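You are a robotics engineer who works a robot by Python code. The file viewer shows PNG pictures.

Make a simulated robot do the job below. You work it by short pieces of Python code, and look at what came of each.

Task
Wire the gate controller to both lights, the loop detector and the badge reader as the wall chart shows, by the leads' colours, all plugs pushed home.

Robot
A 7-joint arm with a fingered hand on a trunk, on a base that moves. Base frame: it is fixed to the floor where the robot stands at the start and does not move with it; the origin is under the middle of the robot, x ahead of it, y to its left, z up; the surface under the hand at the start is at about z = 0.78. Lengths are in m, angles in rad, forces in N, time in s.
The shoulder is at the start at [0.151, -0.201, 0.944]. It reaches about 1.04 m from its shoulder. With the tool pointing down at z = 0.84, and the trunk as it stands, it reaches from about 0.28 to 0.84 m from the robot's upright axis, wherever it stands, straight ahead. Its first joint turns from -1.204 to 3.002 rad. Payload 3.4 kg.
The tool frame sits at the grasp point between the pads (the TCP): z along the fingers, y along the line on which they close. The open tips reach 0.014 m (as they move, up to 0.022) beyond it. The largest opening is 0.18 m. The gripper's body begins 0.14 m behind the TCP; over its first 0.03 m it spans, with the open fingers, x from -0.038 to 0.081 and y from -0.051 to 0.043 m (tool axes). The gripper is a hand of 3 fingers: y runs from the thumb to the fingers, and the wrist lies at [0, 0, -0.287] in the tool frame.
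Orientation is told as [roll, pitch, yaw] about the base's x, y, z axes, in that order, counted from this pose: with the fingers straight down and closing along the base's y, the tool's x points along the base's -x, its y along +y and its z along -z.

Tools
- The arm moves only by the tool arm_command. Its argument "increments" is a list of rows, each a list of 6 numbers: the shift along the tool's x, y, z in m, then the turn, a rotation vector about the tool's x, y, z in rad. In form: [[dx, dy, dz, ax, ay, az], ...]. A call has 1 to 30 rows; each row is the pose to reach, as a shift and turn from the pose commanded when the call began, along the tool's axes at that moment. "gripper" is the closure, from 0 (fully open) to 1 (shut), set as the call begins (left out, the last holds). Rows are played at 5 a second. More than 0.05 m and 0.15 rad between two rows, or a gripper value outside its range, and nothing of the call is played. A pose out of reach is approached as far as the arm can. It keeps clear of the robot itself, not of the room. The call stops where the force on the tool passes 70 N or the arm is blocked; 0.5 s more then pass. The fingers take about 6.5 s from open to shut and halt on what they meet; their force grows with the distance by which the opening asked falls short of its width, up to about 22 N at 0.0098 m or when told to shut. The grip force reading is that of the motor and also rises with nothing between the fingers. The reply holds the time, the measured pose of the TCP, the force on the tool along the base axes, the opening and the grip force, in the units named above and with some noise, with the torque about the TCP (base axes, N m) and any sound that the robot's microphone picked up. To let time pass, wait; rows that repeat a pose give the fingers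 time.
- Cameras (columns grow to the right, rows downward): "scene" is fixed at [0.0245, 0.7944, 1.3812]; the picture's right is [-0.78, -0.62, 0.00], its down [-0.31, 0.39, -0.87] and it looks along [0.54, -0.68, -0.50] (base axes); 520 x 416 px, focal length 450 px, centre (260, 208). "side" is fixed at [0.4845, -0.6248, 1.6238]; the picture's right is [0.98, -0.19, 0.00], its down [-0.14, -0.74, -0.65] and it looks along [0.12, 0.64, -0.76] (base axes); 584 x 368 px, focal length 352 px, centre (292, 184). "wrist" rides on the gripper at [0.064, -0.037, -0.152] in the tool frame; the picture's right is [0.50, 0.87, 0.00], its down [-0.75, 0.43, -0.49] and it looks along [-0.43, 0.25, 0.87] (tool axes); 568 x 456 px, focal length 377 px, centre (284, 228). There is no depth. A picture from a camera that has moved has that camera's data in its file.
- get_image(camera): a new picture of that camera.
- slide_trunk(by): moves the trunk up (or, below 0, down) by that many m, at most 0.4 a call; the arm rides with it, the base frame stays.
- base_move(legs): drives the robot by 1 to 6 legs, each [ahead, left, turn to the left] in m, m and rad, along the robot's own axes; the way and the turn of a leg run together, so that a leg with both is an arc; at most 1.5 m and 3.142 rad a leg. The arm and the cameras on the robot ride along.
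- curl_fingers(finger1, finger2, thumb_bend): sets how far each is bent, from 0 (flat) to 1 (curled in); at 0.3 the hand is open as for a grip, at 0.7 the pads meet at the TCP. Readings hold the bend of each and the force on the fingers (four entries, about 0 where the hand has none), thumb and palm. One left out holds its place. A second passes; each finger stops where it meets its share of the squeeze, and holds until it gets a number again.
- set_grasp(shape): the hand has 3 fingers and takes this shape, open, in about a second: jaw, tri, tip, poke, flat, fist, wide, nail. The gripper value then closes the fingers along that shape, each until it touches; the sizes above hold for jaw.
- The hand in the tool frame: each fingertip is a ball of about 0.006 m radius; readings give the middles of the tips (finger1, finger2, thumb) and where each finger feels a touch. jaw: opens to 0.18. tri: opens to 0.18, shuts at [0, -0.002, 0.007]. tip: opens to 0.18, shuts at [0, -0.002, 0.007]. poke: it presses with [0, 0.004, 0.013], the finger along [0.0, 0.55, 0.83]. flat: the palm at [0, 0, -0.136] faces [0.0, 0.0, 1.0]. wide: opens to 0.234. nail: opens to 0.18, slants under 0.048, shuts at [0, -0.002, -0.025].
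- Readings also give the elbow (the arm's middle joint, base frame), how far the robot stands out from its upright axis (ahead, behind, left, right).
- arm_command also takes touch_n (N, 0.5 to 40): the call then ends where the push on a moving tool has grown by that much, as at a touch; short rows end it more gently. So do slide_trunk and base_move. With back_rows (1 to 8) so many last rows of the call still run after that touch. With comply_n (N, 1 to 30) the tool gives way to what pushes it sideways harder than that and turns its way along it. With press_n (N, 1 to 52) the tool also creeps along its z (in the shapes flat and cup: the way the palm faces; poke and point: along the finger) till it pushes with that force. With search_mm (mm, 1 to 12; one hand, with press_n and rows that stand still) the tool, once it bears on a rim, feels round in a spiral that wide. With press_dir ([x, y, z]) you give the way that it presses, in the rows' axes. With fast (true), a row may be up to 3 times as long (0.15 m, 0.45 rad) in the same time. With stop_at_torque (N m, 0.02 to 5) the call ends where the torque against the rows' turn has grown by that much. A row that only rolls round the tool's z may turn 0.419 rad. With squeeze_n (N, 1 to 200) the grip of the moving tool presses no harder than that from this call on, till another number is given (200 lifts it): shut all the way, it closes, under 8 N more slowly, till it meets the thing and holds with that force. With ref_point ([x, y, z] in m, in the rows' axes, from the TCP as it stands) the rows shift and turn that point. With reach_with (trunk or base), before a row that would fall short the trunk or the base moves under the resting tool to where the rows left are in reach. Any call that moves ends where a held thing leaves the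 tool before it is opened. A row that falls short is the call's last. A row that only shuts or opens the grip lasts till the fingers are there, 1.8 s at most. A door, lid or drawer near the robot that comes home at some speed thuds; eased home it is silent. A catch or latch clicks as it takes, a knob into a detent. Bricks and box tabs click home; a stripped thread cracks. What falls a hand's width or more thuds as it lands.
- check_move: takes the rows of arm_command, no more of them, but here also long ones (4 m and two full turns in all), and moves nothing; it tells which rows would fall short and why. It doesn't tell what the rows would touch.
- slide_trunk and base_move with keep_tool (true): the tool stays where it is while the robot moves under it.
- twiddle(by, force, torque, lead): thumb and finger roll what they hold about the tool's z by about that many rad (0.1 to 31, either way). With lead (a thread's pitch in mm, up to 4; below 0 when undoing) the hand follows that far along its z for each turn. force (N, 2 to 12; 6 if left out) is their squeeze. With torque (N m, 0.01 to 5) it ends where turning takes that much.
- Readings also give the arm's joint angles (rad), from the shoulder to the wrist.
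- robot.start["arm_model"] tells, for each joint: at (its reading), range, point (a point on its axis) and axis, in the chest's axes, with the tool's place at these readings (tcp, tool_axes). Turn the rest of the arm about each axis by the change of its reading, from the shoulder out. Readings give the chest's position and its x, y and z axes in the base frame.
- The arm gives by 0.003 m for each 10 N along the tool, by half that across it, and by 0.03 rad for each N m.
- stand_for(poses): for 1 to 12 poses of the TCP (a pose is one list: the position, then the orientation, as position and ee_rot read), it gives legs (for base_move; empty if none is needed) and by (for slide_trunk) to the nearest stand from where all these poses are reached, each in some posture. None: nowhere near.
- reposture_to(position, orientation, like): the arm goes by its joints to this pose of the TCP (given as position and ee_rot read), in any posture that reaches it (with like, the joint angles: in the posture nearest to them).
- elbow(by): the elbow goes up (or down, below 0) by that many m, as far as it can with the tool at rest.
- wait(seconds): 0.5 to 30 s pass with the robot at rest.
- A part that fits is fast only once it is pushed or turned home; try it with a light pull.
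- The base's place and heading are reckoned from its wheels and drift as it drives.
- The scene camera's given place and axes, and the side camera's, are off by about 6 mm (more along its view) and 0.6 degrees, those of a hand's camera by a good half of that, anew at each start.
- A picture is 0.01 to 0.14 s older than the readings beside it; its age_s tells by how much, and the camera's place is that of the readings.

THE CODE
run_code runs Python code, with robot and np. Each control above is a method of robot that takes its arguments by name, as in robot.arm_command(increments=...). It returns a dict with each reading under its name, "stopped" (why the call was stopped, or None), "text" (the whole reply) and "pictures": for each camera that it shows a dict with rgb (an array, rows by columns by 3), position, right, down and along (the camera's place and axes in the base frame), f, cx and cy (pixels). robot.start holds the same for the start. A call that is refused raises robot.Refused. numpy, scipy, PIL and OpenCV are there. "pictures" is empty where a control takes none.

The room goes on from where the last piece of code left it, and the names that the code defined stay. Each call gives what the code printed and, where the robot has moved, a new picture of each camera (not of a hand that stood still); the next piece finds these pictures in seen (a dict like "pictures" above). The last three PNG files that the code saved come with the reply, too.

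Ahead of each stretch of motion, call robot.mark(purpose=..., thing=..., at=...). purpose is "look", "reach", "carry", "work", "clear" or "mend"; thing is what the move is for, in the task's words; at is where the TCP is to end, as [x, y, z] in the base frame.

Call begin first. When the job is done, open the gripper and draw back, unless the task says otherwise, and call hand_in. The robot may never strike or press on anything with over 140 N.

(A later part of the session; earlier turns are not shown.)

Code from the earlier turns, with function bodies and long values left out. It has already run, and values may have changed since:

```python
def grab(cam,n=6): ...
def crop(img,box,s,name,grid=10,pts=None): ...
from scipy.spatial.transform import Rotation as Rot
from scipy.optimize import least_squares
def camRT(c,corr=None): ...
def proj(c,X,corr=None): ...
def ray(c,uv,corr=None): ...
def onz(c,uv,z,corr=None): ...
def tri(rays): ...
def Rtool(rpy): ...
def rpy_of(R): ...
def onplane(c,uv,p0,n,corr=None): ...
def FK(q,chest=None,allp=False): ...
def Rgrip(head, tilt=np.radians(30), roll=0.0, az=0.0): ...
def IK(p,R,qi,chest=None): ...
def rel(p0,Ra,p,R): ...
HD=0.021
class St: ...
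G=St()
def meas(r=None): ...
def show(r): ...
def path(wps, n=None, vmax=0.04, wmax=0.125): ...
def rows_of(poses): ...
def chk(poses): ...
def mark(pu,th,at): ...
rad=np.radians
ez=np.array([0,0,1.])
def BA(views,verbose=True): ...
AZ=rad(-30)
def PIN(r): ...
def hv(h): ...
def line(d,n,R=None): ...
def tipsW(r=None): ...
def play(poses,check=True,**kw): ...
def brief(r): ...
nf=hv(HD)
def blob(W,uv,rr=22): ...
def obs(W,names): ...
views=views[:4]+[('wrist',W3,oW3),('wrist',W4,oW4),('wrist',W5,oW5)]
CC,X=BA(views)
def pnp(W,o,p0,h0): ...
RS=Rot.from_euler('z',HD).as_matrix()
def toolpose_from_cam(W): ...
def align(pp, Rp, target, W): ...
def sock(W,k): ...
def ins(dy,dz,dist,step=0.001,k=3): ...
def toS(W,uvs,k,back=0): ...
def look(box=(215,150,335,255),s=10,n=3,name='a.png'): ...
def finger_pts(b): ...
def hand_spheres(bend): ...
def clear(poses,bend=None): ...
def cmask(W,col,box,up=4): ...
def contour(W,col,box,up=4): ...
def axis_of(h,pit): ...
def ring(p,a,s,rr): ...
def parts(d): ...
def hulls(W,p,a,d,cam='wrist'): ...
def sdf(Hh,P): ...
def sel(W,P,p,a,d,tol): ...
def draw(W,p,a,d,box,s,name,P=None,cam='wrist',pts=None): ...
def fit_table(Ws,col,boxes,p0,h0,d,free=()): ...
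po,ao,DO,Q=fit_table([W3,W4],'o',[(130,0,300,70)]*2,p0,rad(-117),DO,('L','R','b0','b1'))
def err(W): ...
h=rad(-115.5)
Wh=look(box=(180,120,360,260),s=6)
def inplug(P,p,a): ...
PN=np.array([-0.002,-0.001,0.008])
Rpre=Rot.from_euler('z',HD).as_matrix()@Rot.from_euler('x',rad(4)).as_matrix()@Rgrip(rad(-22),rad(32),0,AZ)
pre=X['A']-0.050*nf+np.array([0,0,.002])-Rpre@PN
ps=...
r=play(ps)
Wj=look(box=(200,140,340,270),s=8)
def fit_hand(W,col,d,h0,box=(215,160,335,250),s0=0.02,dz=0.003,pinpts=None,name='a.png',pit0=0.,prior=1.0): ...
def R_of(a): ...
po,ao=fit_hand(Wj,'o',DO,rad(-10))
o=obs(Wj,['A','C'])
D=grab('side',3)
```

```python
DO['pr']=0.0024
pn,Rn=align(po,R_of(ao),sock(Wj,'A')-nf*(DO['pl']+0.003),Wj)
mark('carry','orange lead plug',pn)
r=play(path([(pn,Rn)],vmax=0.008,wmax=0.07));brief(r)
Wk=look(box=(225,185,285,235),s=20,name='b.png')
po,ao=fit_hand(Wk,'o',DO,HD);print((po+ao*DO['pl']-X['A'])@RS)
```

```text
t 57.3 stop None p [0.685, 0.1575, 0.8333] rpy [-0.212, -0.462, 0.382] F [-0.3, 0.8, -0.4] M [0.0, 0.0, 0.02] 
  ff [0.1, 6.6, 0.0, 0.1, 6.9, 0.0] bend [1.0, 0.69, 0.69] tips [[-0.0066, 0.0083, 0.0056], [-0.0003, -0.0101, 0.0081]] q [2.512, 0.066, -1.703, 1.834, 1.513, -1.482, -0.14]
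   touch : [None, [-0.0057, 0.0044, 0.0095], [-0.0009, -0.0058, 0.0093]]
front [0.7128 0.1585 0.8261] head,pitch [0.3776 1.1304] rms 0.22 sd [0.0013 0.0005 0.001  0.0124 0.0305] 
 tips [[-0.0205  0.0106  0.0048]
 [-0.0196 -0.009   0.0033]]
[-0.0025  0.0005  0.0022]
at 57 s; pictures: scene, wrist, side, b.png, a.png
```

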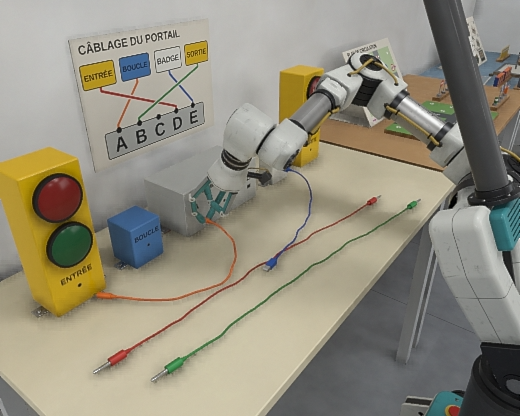

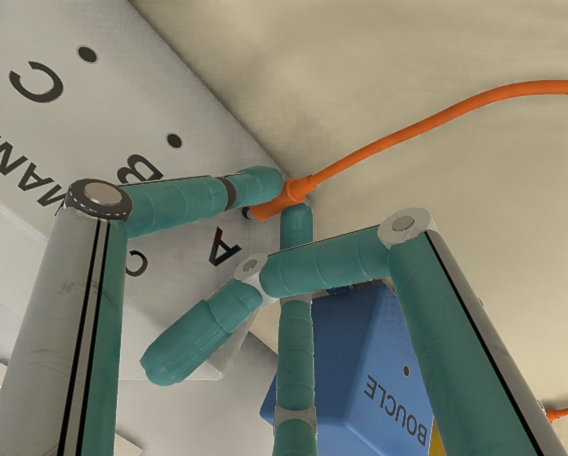

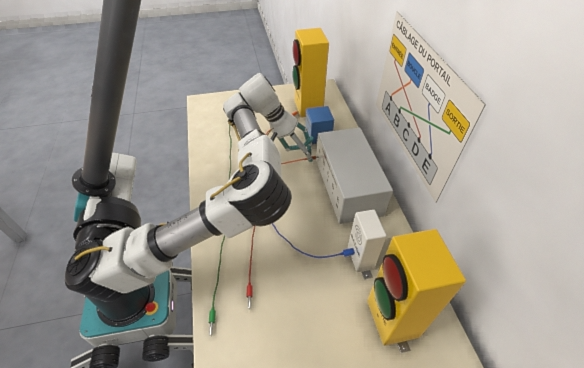

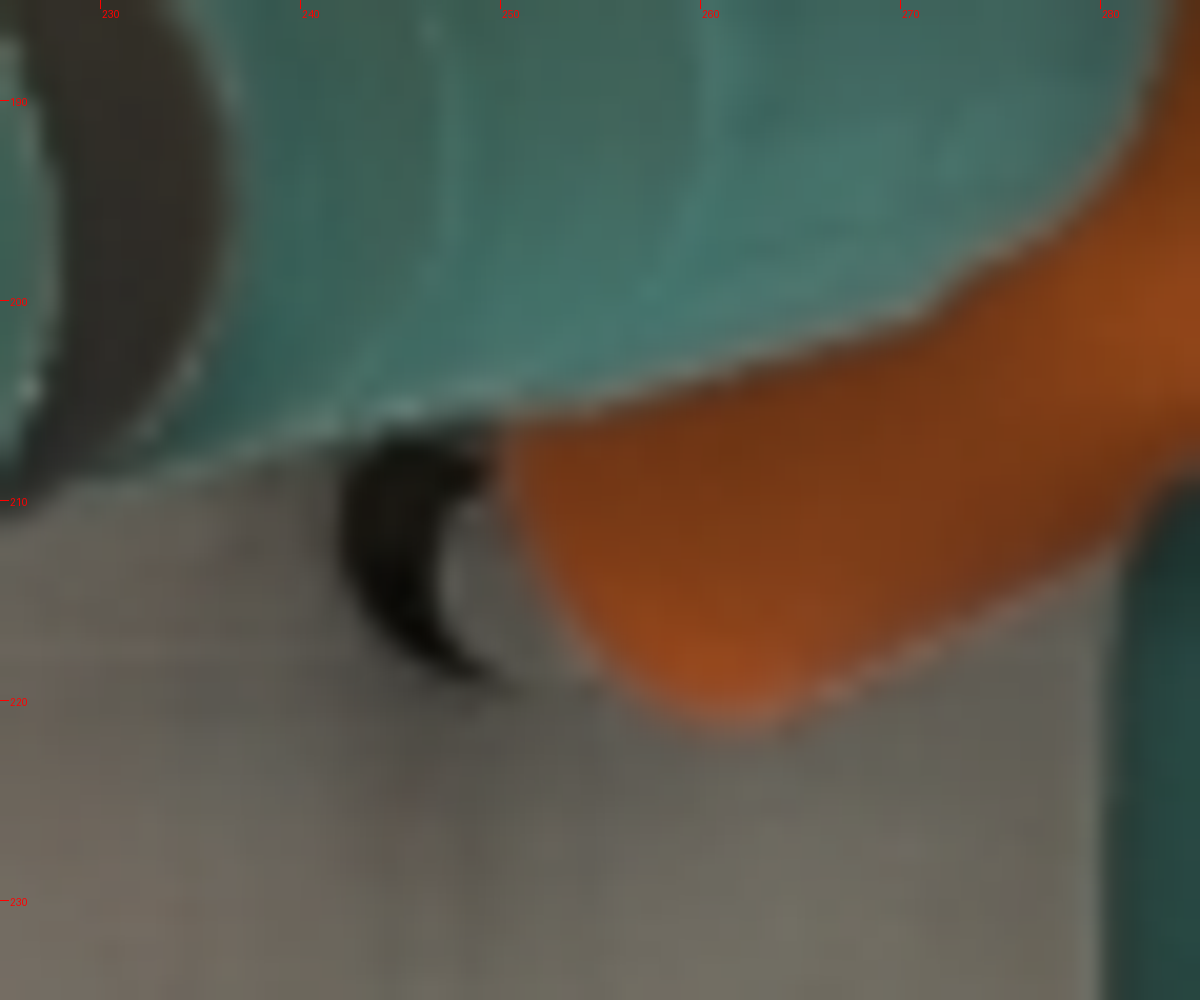

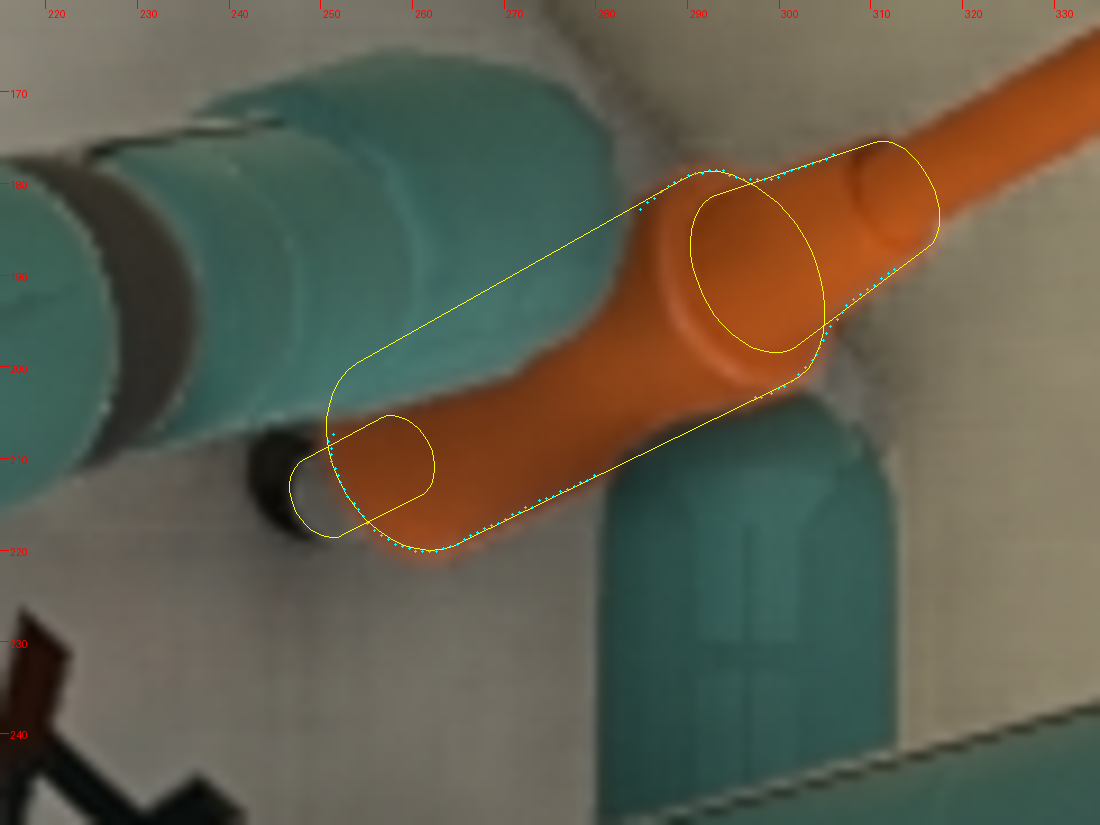

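```python
o=obs(Wk,['B','C','BOUCLE']);views.append(('wrist',Wk,o))
CC,X=BA(views)
def holefit(W,k,uvs,rr):
    q=toS(W,uvs,k)[:,1:]
    s=least_squares(lambda c:np.linalg.norm(q-c,axis=1)-rr,[0,0],x_scale=.001);return np.r_[0,s.x],s.fun
print(toS(Wj,[(235.2,236),(246,239),(240,232),(241.7,242.8)],'A'))
hc,res=holefit(Wk,'A',[(242,211.5),(243,208),(243.3,215),(246,217.8),(249.5,219.2)],0.0031);print(hc,res)
po,ao=fit_hand(Wk,'o',DO,HD);tp=(po+ao*DO['pl']-X['A'])@RS;print(tp,hc-tp)
```

```text
B [175.5683 140.753 ] [174.3992 140.9246] 164.9
C [89.1737 56.1185] [87.4548 54.5921] 220.3
BOUCLE [405.5041 369.221 ] [406.2783 370.9981] 46.8
[[ 0.0003 -0.0011  0.002  -0.0028 -0.0006  0.002 ]
 [-0.0027 -0.0032 -0.0026  0.0039  0.0036 -0.0014]
 [-0.0022  0.0005  0.0026  0.0026  0.0014 -0.0017]] cost 26.893103891142047
[[ 0.     -0.0001 -0.0001  0.0004 -0.0001  0.0001]
 [ 0.0004  0.0001  0.0003 -0.0001  0.0008  0.0002]
 [-0.0006 -0.0002 -0.0002  0.0004 -0.0008 -0.0001]
 [ 0.0002 -0.0001 -0.0001  0.0001  0.0002 -0.0001]
 [ 0.0001  0.0001 -0.     -0.0002  0.0001  0.0001]
 [-0.0002  0.0006  0.     -0.0007 -0.0003 -0.0003]
 [ 0.0002 -0.0004  0.0001  0.0005  0.0003  0.0001]]
[[-0.5927 -0.6093  0.2215 -0.3578  0.1585  0.5412 -0.4689]
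 [-2.7635  1.2955 -1.6965  0.9338  1.3687  1.0068  0.9887]]
ENTREE [0.7163 0.4788 0.8243]
BOUCLE [0.7195 0.3079 0.8245]
A [0.723  0.1576 0.8237]
B [0.7241 0.1074 0.8238]
C [0.7252 0.0572 0.8236]
D [0.7258 0.0069 0.8239]
E [ 0.7275 -0.0422  0.8235]
BADGE [ 0.7303 -0.1935  0.8237]
SORTIE [ 0.7336 -0.3636  0.8246]
bR [ 0.6561 -0.088   0.7865]
[[-0.     -0.0031  0.0005]
 [ 0.      0.0029 -0.0023]
 [-0.     -0.0022 -0.0035]
 [-0.      0.0021  0.0015]]
[0.     0.0002 0.0008] [ 0.0001  0.0003 -0.0001 -0.0001  0.0004]
front [0.7129 0.1585 0.8259] head,pitch [0.3797 1.0419] rms 0.23 sd [0.0014 0.0005 0.001  0.0125 0.0309] 
 tips [[-0.0206  0.0105  0.0049]
 [-0.0197 -0.009   0.0034]]
[-0.0021  0.0011  0.0023] [ 0.0021 -0.0009 -0.0016]
at 57 s; pictures: a.png
```

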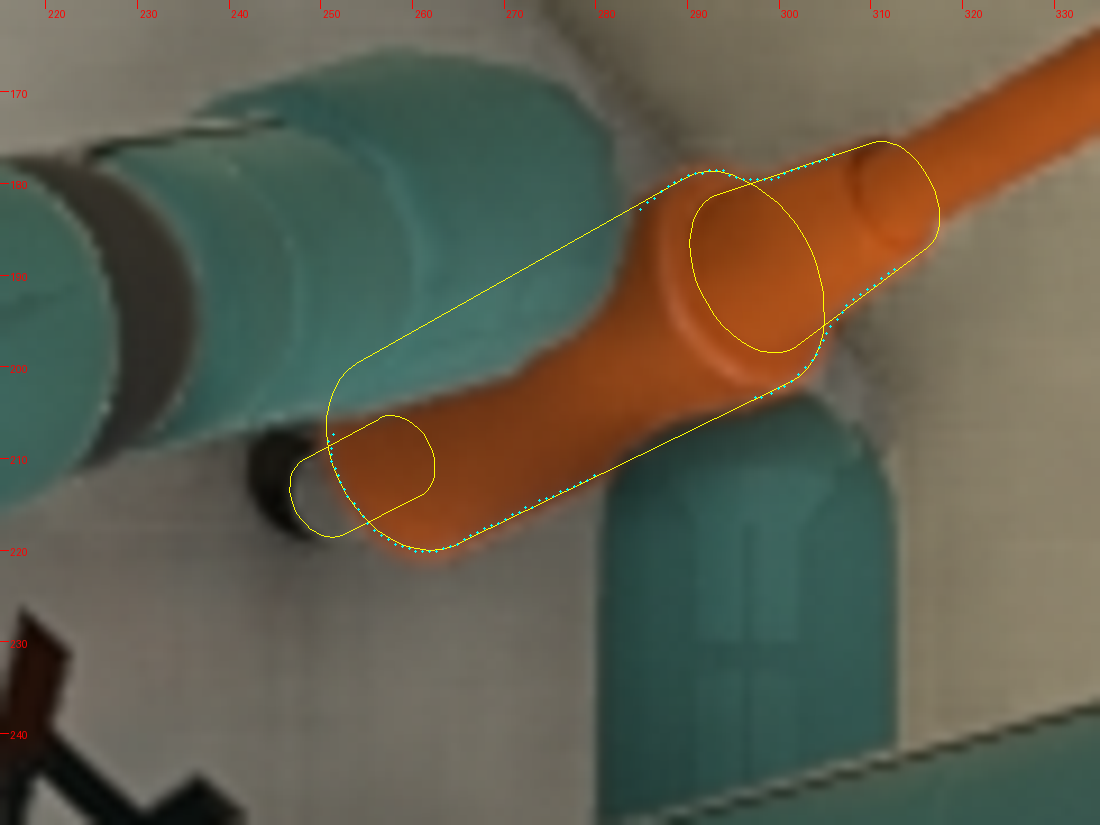

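```python
def ins2(dy,dz,dist,step=0.001):
    xs=np.r_[0.0003,0.0008,np.arange(0.0015,dist+1e-6,step)]
    return [(G.p+RS@np.array([x,dy*min(1,(i+1)/2),dz*min(1,(i+1)/2)]),G.R) for i,x in enumerate(xs)]
mark('work','orange lead plug',G.p+nf*0.011)
r=play(ins2(-0.0009,-0.0014,0.0105),touch_n=5);brief(r)
Wl=look(box=(215,160,335,250),s=9,name='b.png')
po,ao=fit_hand(Wl,'o',DO,HD);print((po-X['A'])@RS)
```

```text
t 60.6 stop stopped in row 12: the force on the tool changed by as much as was asked; the commanded pose now lies on the row's line, as far along as the tool got p [0.6932, 0.1582, 0.8325] rpy [-0.209, -0.457, 0.381] F [-2.4, -0.6, 0.6] M [-0.01, -0.01, -0.03] 
  ff [0.0, 7.1, 0.0, 0.0, 7.6, 0.0] bend [1.0, 0.7, 0.69] tips [[-0.0033, 0.0088, 0.0055], [0.0, -0.0086, 0.0083]] q [2.501, 0.066, -1.709, 1.813, 1.508, -1.478, -0.159]
   touch : [None, [-0.0023, 0.0054, 0.0106], [-0.0006, -0.0058, 0.0091]]
   stopped in row 12 : the force on the tool changed by as much as was asked; the commanded pose now lies on the row's line, as far along as the tool got
front [0.7162 0.1567 0.8234] head,pitch [-0.1848  9.8054] rms 0.36 sd [0.0012 0.0005 0.0009 0.0151 0.0422] 
 tips [[-0.0199  0.0099  0.0063]
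 [-0.0166 -0.0077  0.0051]]
[-0.0068 -0.0008 -0.0003]
at 61 s; pictures: scene, wrist, side, b.png, a.png
```

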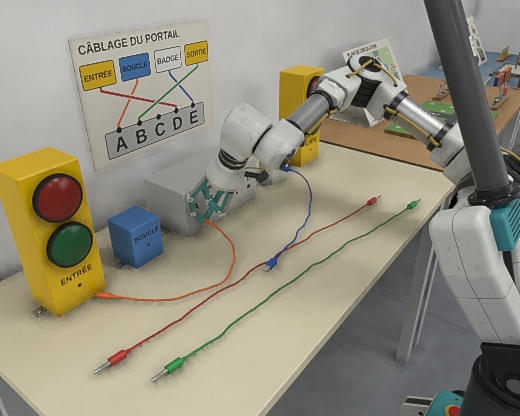

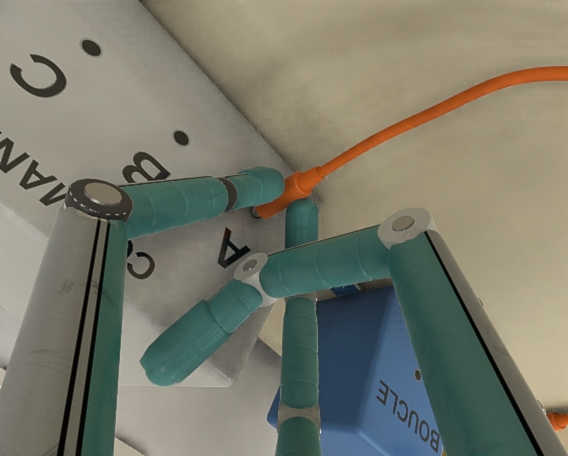

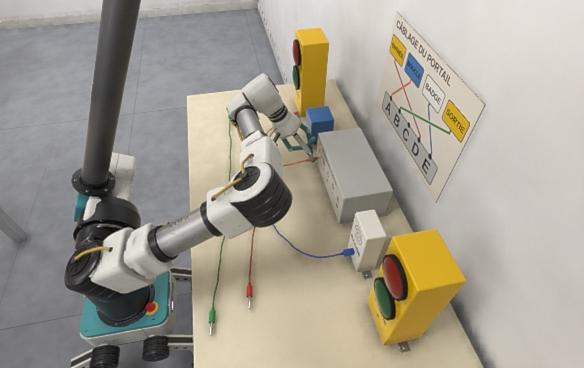

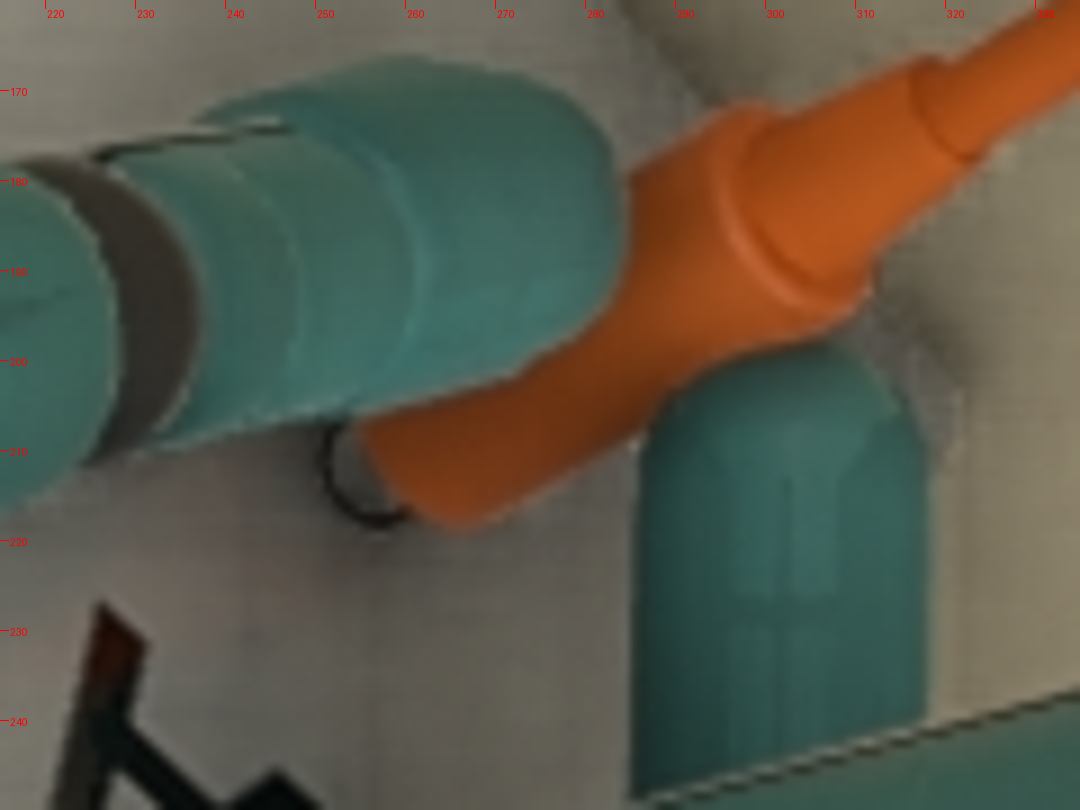

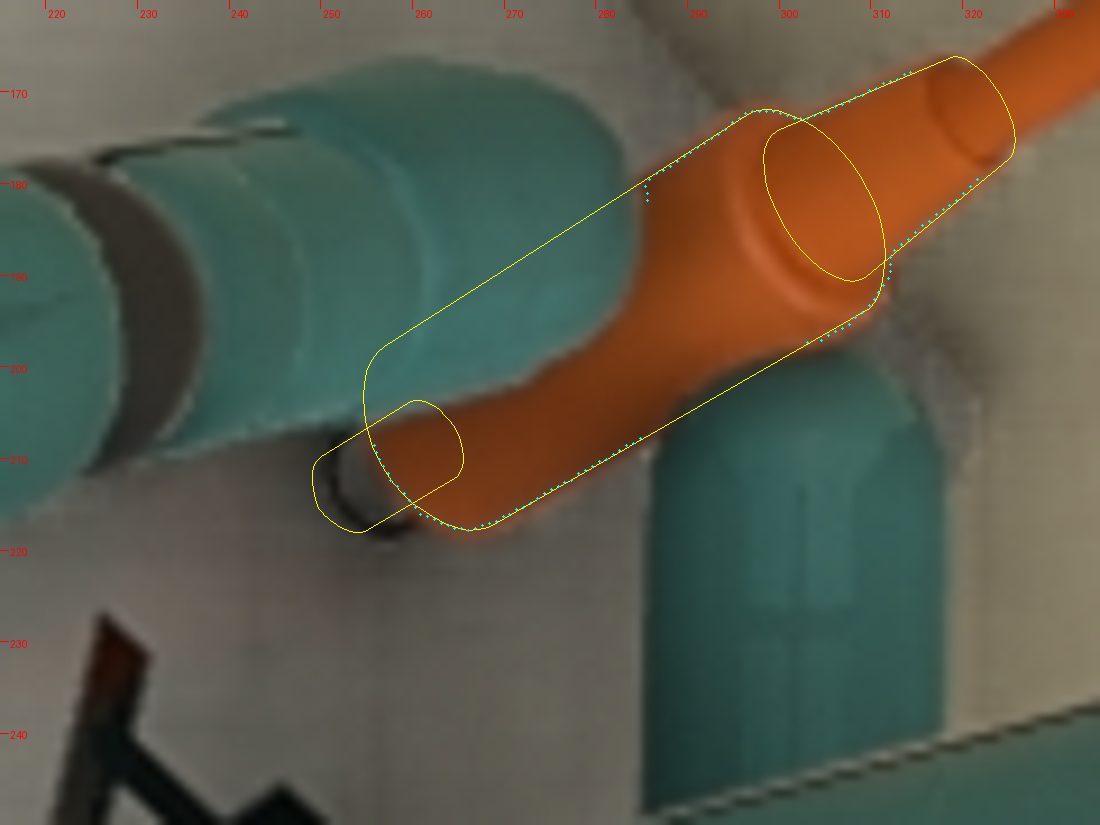

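```python
ps=[(G.p+RS@np.array(d),G.R) for d in [(.0003,0,.001),(.0006,0,.002),(.001,0,.003),(.0018,0,.0035),(.0026,0,.0038),(.0034,0,.004),(.0034,0,.004)]]
r=play(ps,touch_n=6);brief(r)
Wl=look(box=(215,160,335,250),s=9,name='b.png')
po,ao=fit_hand(Wl,'o',DO,HD);print((po-X['A'])@RS)
```

```text
t 62.0 stop stopped in row 6: the held thing left the tool; the commanded pose is now the measured one p [0.6973, 0.1589, 0.8362] rpy [-0.209, -0.458, 0.381] F [-0.8, 0.4, 0.3] M [0.01, 0.0, 0.0] 
  ff [0.0, 0.0, 0.0, 0.1, 0.0, 0.1] bend [1.0, 0.72, 0.71] tips [[-0.0003, 0.0028, 0.0022], [-0.0009, -0.0046, 0.0063]] q [2.503, 0.066, -1.703, 1.801, 1.511, -1.48, -0.169]
   stopped in row 6 : the held thing left the tool; the commanded pose is now the measured one
front [0.7069 0.153  0.8369] head,pitch [-19.1189  53.8636] rms 0.38 sd [0.0037 0.0013 0.0028 0.1519 0.1489] 
 tips [[-0.01    0.0046  0.008 ]
 [-0.0077 -0.0005  0.0016]]
[-0.0163 -0.0042  0.0131]
at 62 s; pictures: scene, wrist, side, b.png, a.png
```

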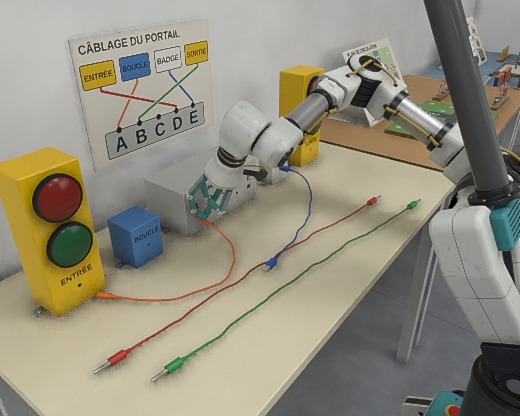

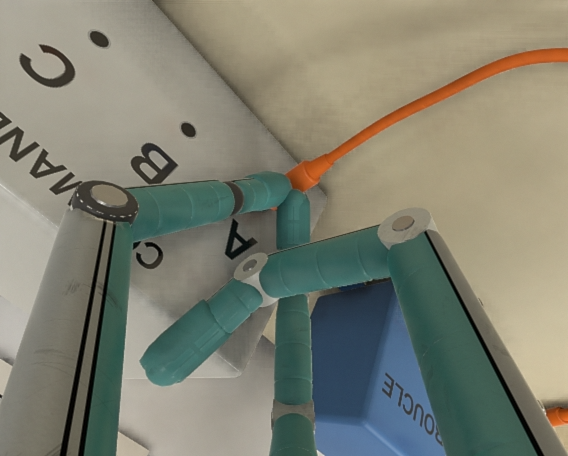

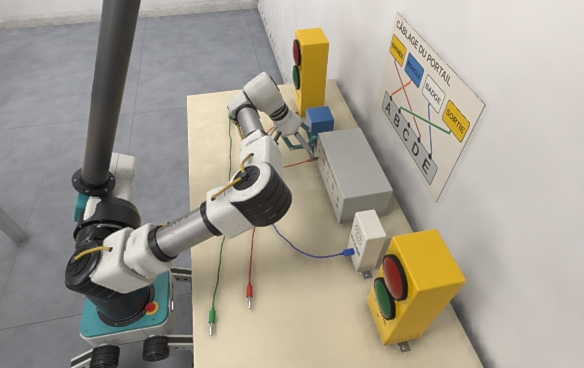

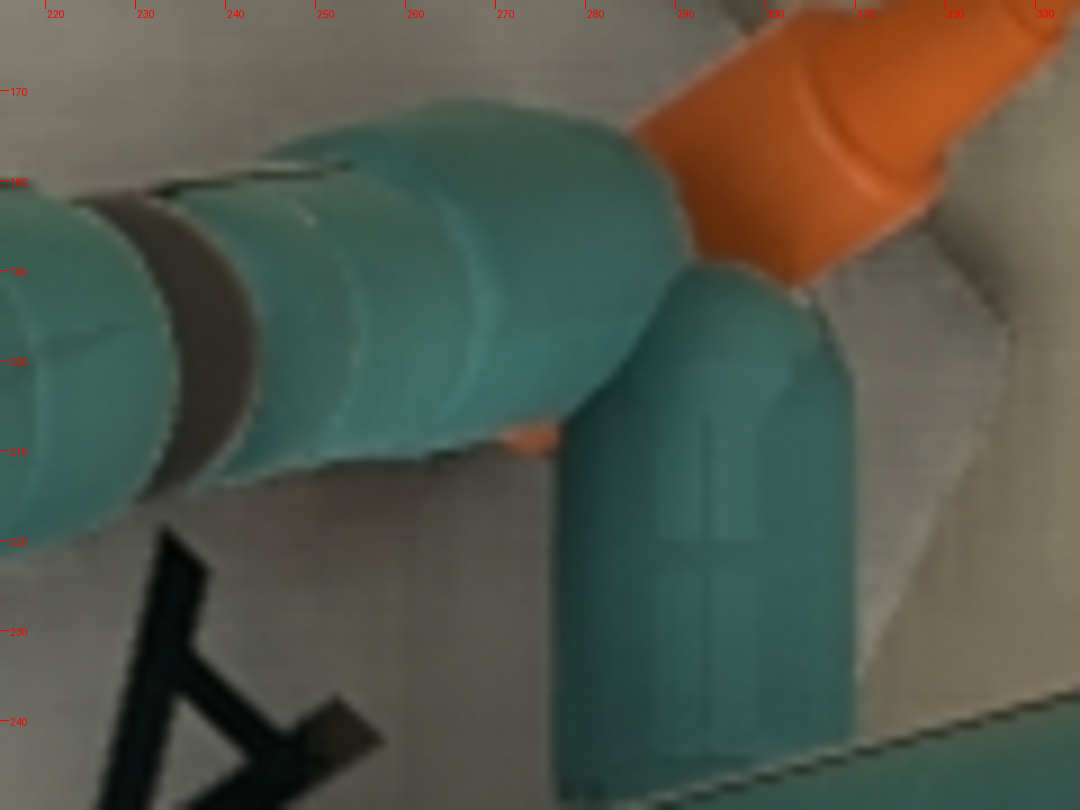

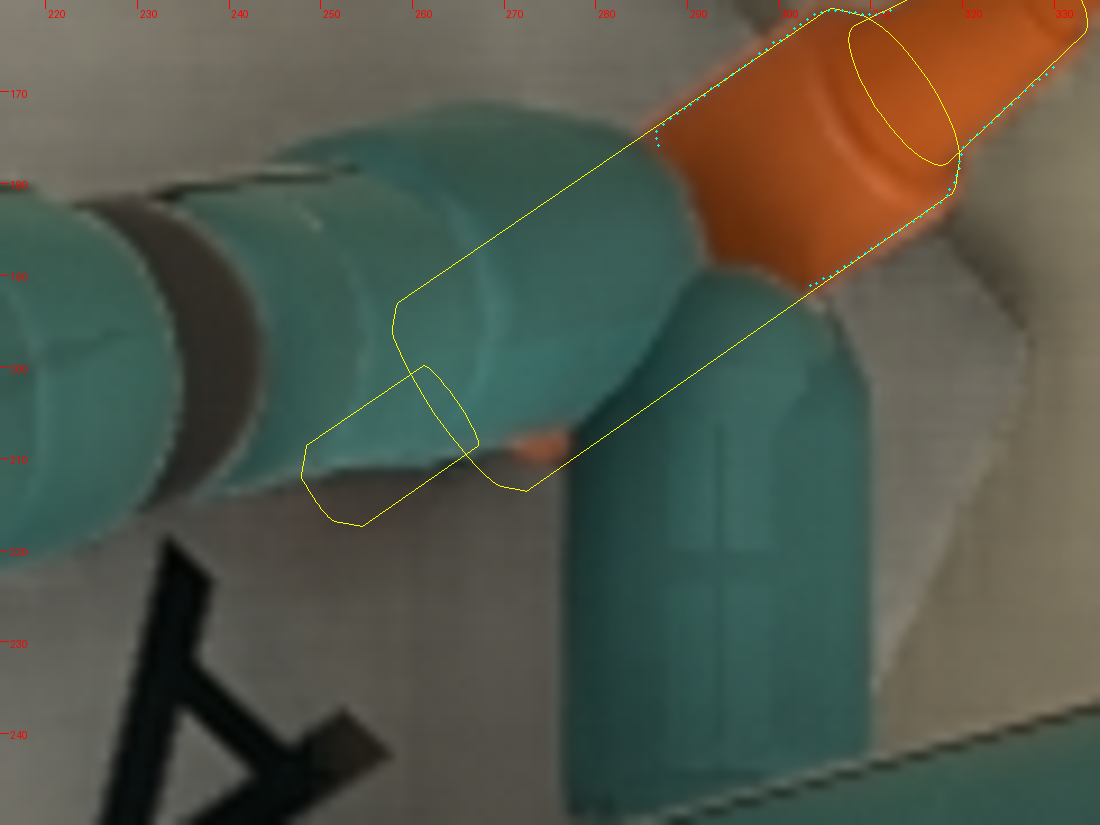

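```python
G.p,G.R=meas()
RP=Rgrip(HD,rad(33),0,AZ)
def pose_tip(k,d,r=0.008): return X[k]+RS@np.array(d)-RP@PIN(r)
pn=pose_tip('A',[-0.042,-0.001,0.011])
mark('mend','orange lead plug',pn)
r=play(path([(pn,RP)],vmax=0.01,wmax=0.08));brief(r)
r=robot.curl_fingers(finger2=0.64,thumb_bend=0.64);G.last=r;brief(r)
Wm=look(box=(195,150,335,255),s=8,name='b.png')
def fit_sock(W,col,d,k,gap,box=(195,150,335,255),name='a.png',sk=None):
    P=contour(W,col,box);sk=X[k] if sk is None else sk
    x=np.array([-gap,0,0,HD,0.1])
    def un(x): a=axis_of(*x[3:]);return sk+RS@np.r_[0,x[1:3]]+a*x[0],a
    for tol in (16,8,4,2):
        Q=sel(W,P,*un(x),d,tol)
        def f(x):
            Hs=hulls(W,*un(x),d);return np.r_[np.minimum(sdf(Hs[0],Q),sdf(Hs[1],Q)),x[1:3]/.0004]
        s=least_squares(f,x,x_scale=[.001]*3+[.03]*2,loss='soft_l1',f_scale=0.8);x=s.x
    p,a=un(x);print('gap,y,z',x[:3],'head,pitch',np.degrees(x[3:]),'rear',(p-a*d['L']-X[k])@RS,'rms',np.sqrt(np.mean(s.fun**2)).round(2))
    draw(W,p,a,d,box,1100/(box[2]-box[0]),name,Q,pts=[proj(W,sk,CC['wrist'])]);return p,a
po,ao=fit_sock(Wm,'o',DO,'A',0.006);print((tipsW()-X['A'])@RS)
```

```text
t 63.9 stop None p [0.672, 0.1545, 0.8381] rpy [-0.315, -0.491, 0.624] F [-0.1, -0.1, -0.3] M [-0.01, -0.02, -0.01] 
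  ff [0.0, 0.0, 0.0, 0.1, 0.0, 0.1] bend [1.0, 0.72, 0.71] tips [[-0.0003, 0.0028, 0.0022], [-0.0009, -0.0046, 0.0063]] q [2.524, 0.113, -1.71, 1.965, 1.426, -1.459, -0.248]
t 64.7 stop None p [0.6721, 0.1544, 0.838] rpy [-0.316, -0.493, 0.624] F [0.9, 0.3, 0.1] M [-0.01, 0.02, -0.01] 
  ff [0.1, 0.0, 0.1, 0.0, 0.1, 0.0] bend [1.0, 0.64, 0.64] tips [[-0.0168, 0.0105, 0.0087], [0.0005, -0.0203, 0.0076]] q [2.524, 0.113, -1.71, 1.963, 1.426, -1.459, -0.248]
   mean force : [-0.09, 0.04, 0.23]
gap,y,z [-0.0037 -0.0001 -0.0006] head,pitch [-0.3801 13.5589] rear [-0.0311  0.0007 -0.0081] rms 0.31
[[-0.0517 -0.0019  0.0969]
 [-0.0384  0.0154  0.0121]
 [-0.0387 -0.02    0.0132]]
at 65 s; pictures: scene, wrist, side, b.png, a.png
```

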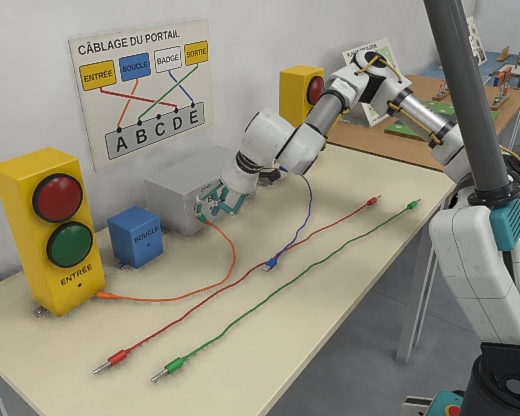

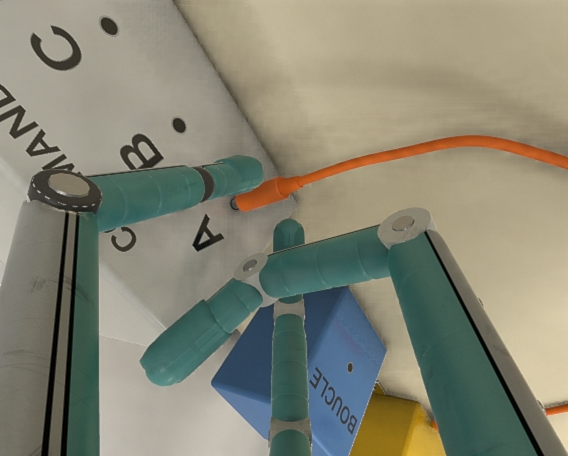

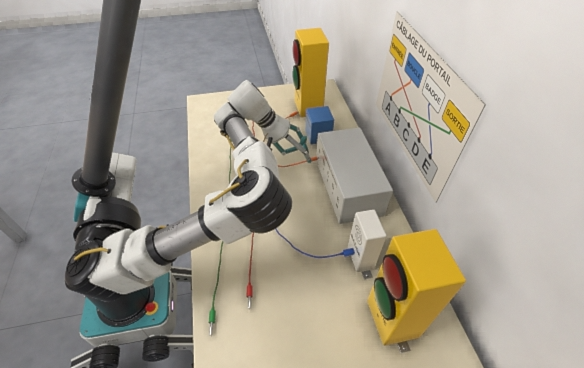

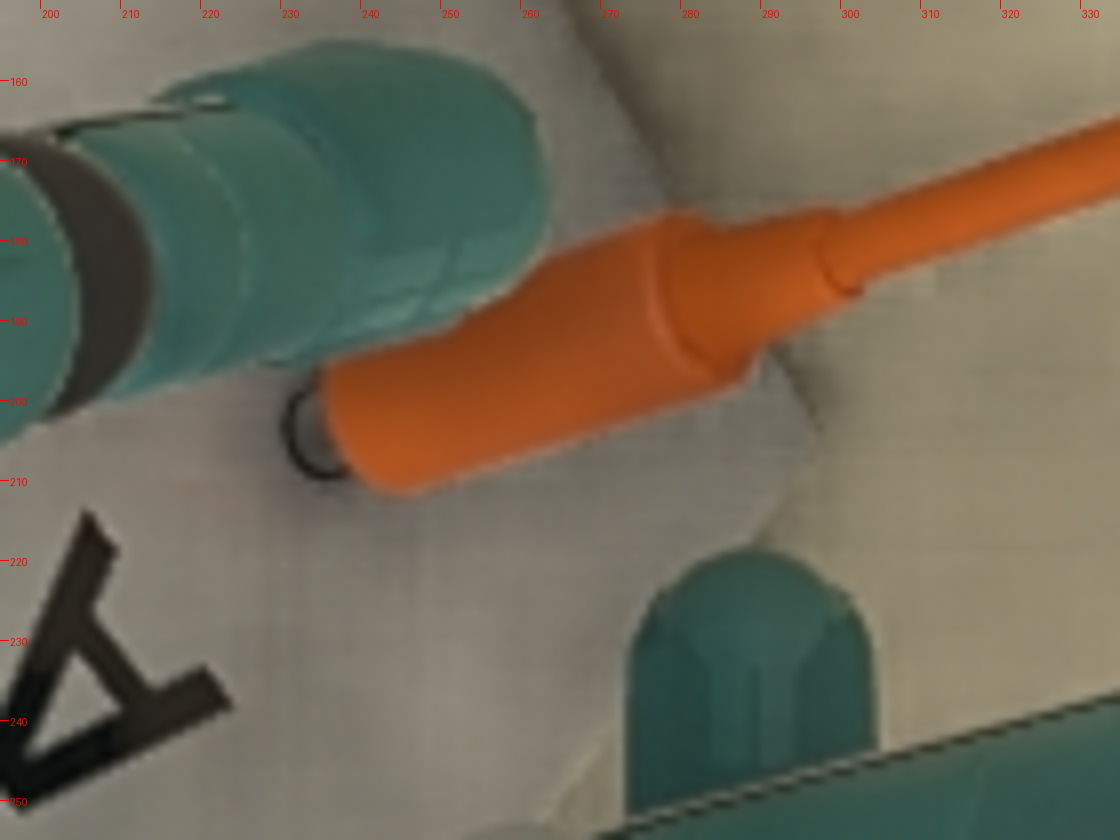

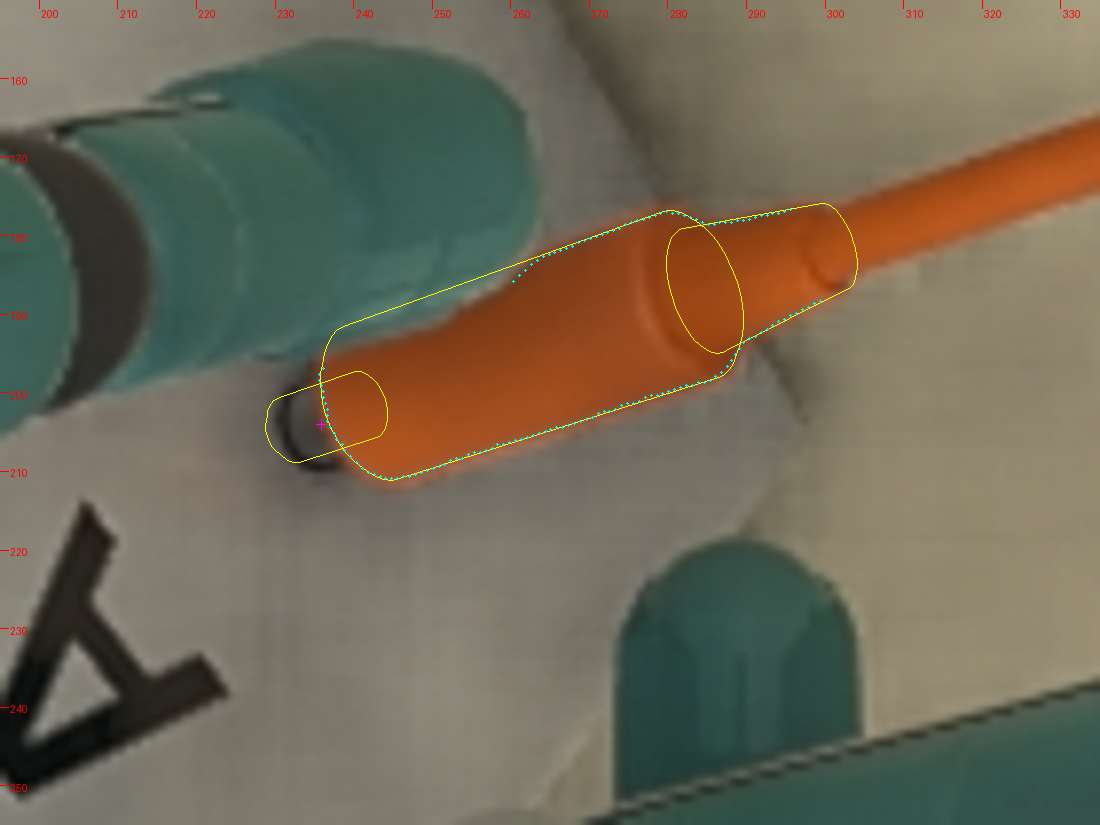

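```python
r=play(path([(G.p+RS@np.array([0.003,0.003,-0.020]),G.R)],vmax=0.008));brief(r)
r=robot.curl_fingers(finger2=0.70,thumb_bend=0.695);G.last=r;brief(r);print((tipsW()-X['A'])@RS)
Wm=look(box=(195,150,335,255),s=8,name='b.png')
```

```text
t 66.4 stop None p [0.6743, 0.1585, 0.8178] rpy [-0.316, -0.49, 0.625] F [-0.5, -0.2, 0.3] M [0.02, -0.04, 0.02] 
  ff [0.0, 0.0, 0.1, 0.0, 0.1, 0.0] bend [1.0, 0.64, 0.64] tips [[-0.0168, 0.0105, 0.0087], [0.0005, -0.0203, 0.0076]] q [2.494, 0.101, -1.737, 1.965, 1.388, -1.445, -0.229]
t 67.7 stop None p [0.6746, 0.1585, 0.8176] rpy [-0.313, -0.489, 0.626] F [-0.3, 0.4, -0.8] M [0.02, 0.0, 0.0] 
  ff [0.0, 0.0, 0.0, 0.0, 0.1, 0.0] bend [1.0, 0.7, 0.68] tips [[-0.0044, 0.0029, 0.0066], [0.0001, -0.0082, 0.007]] q [2.494, 0.101, -1.737, 1.965, 1.388, -1.445, -0.229]
   mean force : [0.03, -0.42, -0.22]
[[-0.0487  0.0021  0.0765]
 [-0.0429  0.0067 -0.0104]
 [-0.0412 -0.0052 -0.0098]]
at 68 s; pictures: scene, wrist, side, b.png
```

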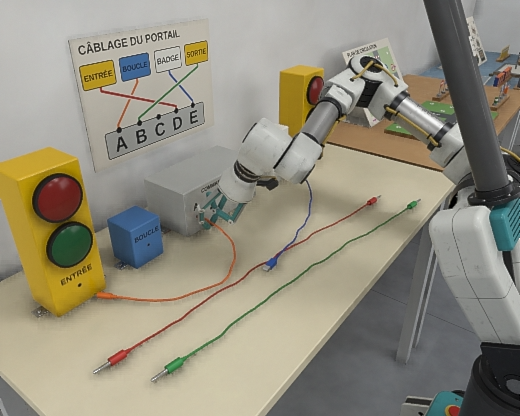

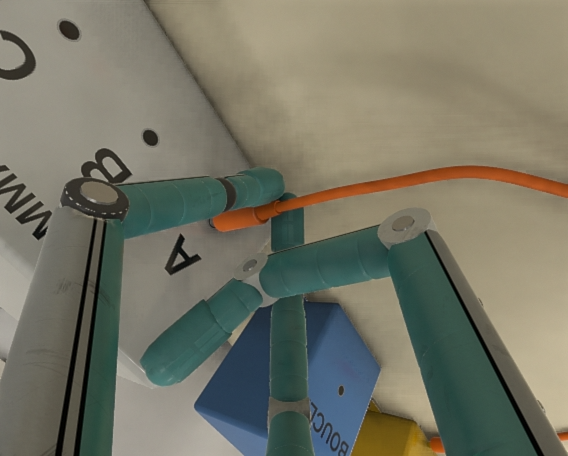

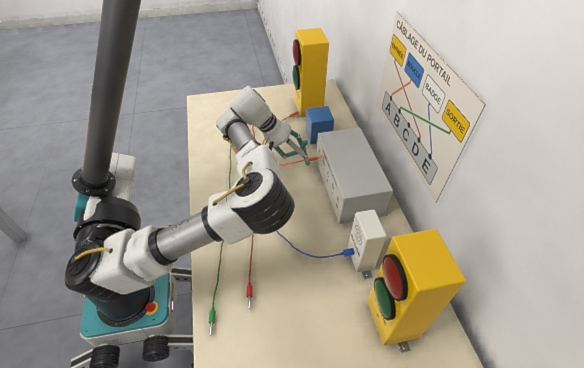

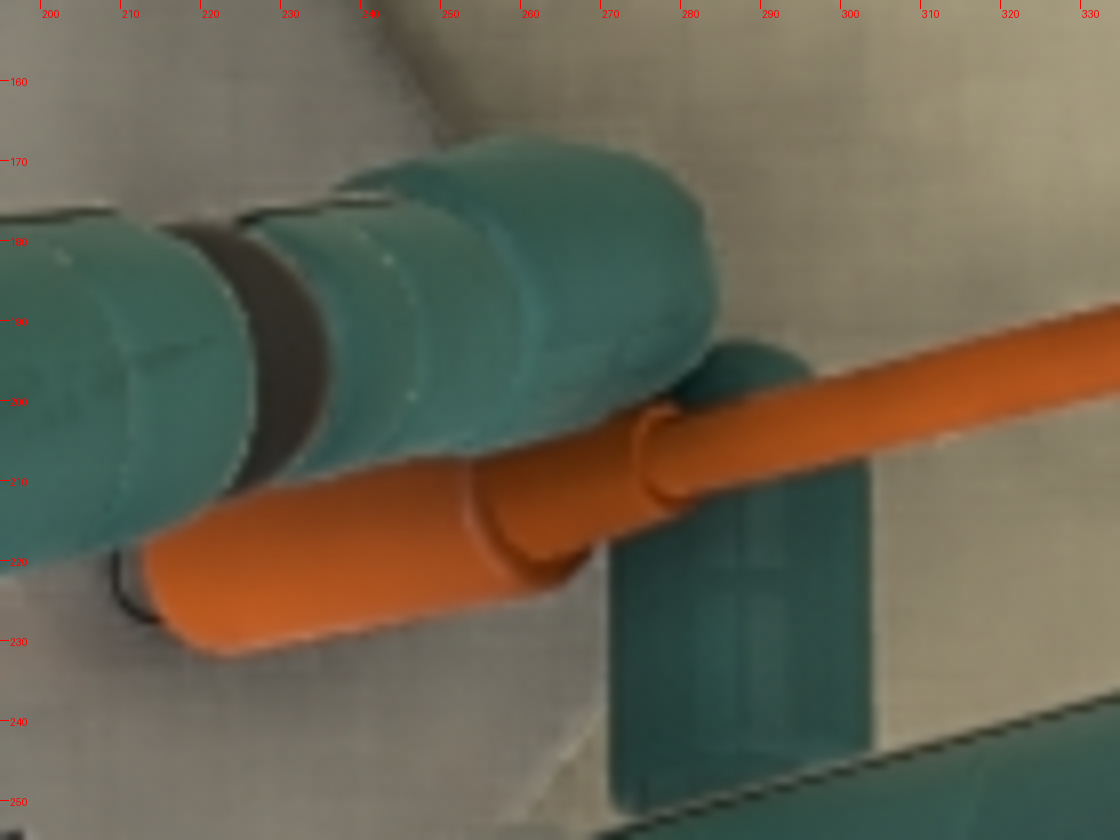

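```python
po,ao=fit_sock(Wm,'o',DO,'A',0.004)
rz=((po-ao*DO['L']-X['A'])@RS)
mark('work','orange lead plug',G.p+nf*0.009)
r=play(ins(-np.clip(rz[1],-.001,.001),float(np.clip(-rz[2],0.001,0.004)),0.011,k=3),touch_n=16);brief(r);print((tipsW()-X['A'])@RS)
Wm=look(box=(195,150,335,255),s=8,name='b.png')
```

```text
gap,y,z [-0.0039  0.0002  0.0001] head,pitch [-1.1262  5.975 ] rear [-0.032   0.0015 -0.0033] rms 0.25
t 70.7 stop None p [0.6872, 0.1572, 0.8207] rpy [-0.315, -0.49, 0.625] F [0.7, 0.6, -0.3] M [0.02, 0.02, 0.0] 
  ff [0.0, 0.4, 0.1, 0.1, 0.3, 0.0] bend [1.0, 0.7, 0.69] tips [[-0.0055, 0.0026, 0.0075], [-0.0005, -0.0095, 0.0072]] q [2.496, 0.105, -1.745, 1.936, 1.391, -1.431, -0.26]
   touch : [None, [-0.0091, -0.0013, 0.0008], None]
[[-0.0363  0.0006  0.0796]
 [-0.0288  0.0054 -0.0074]
 [-0.0276 -0.0076 -0.0062]]
at 71 s; pictures: scene, wrist, side, a.png, b.png
```

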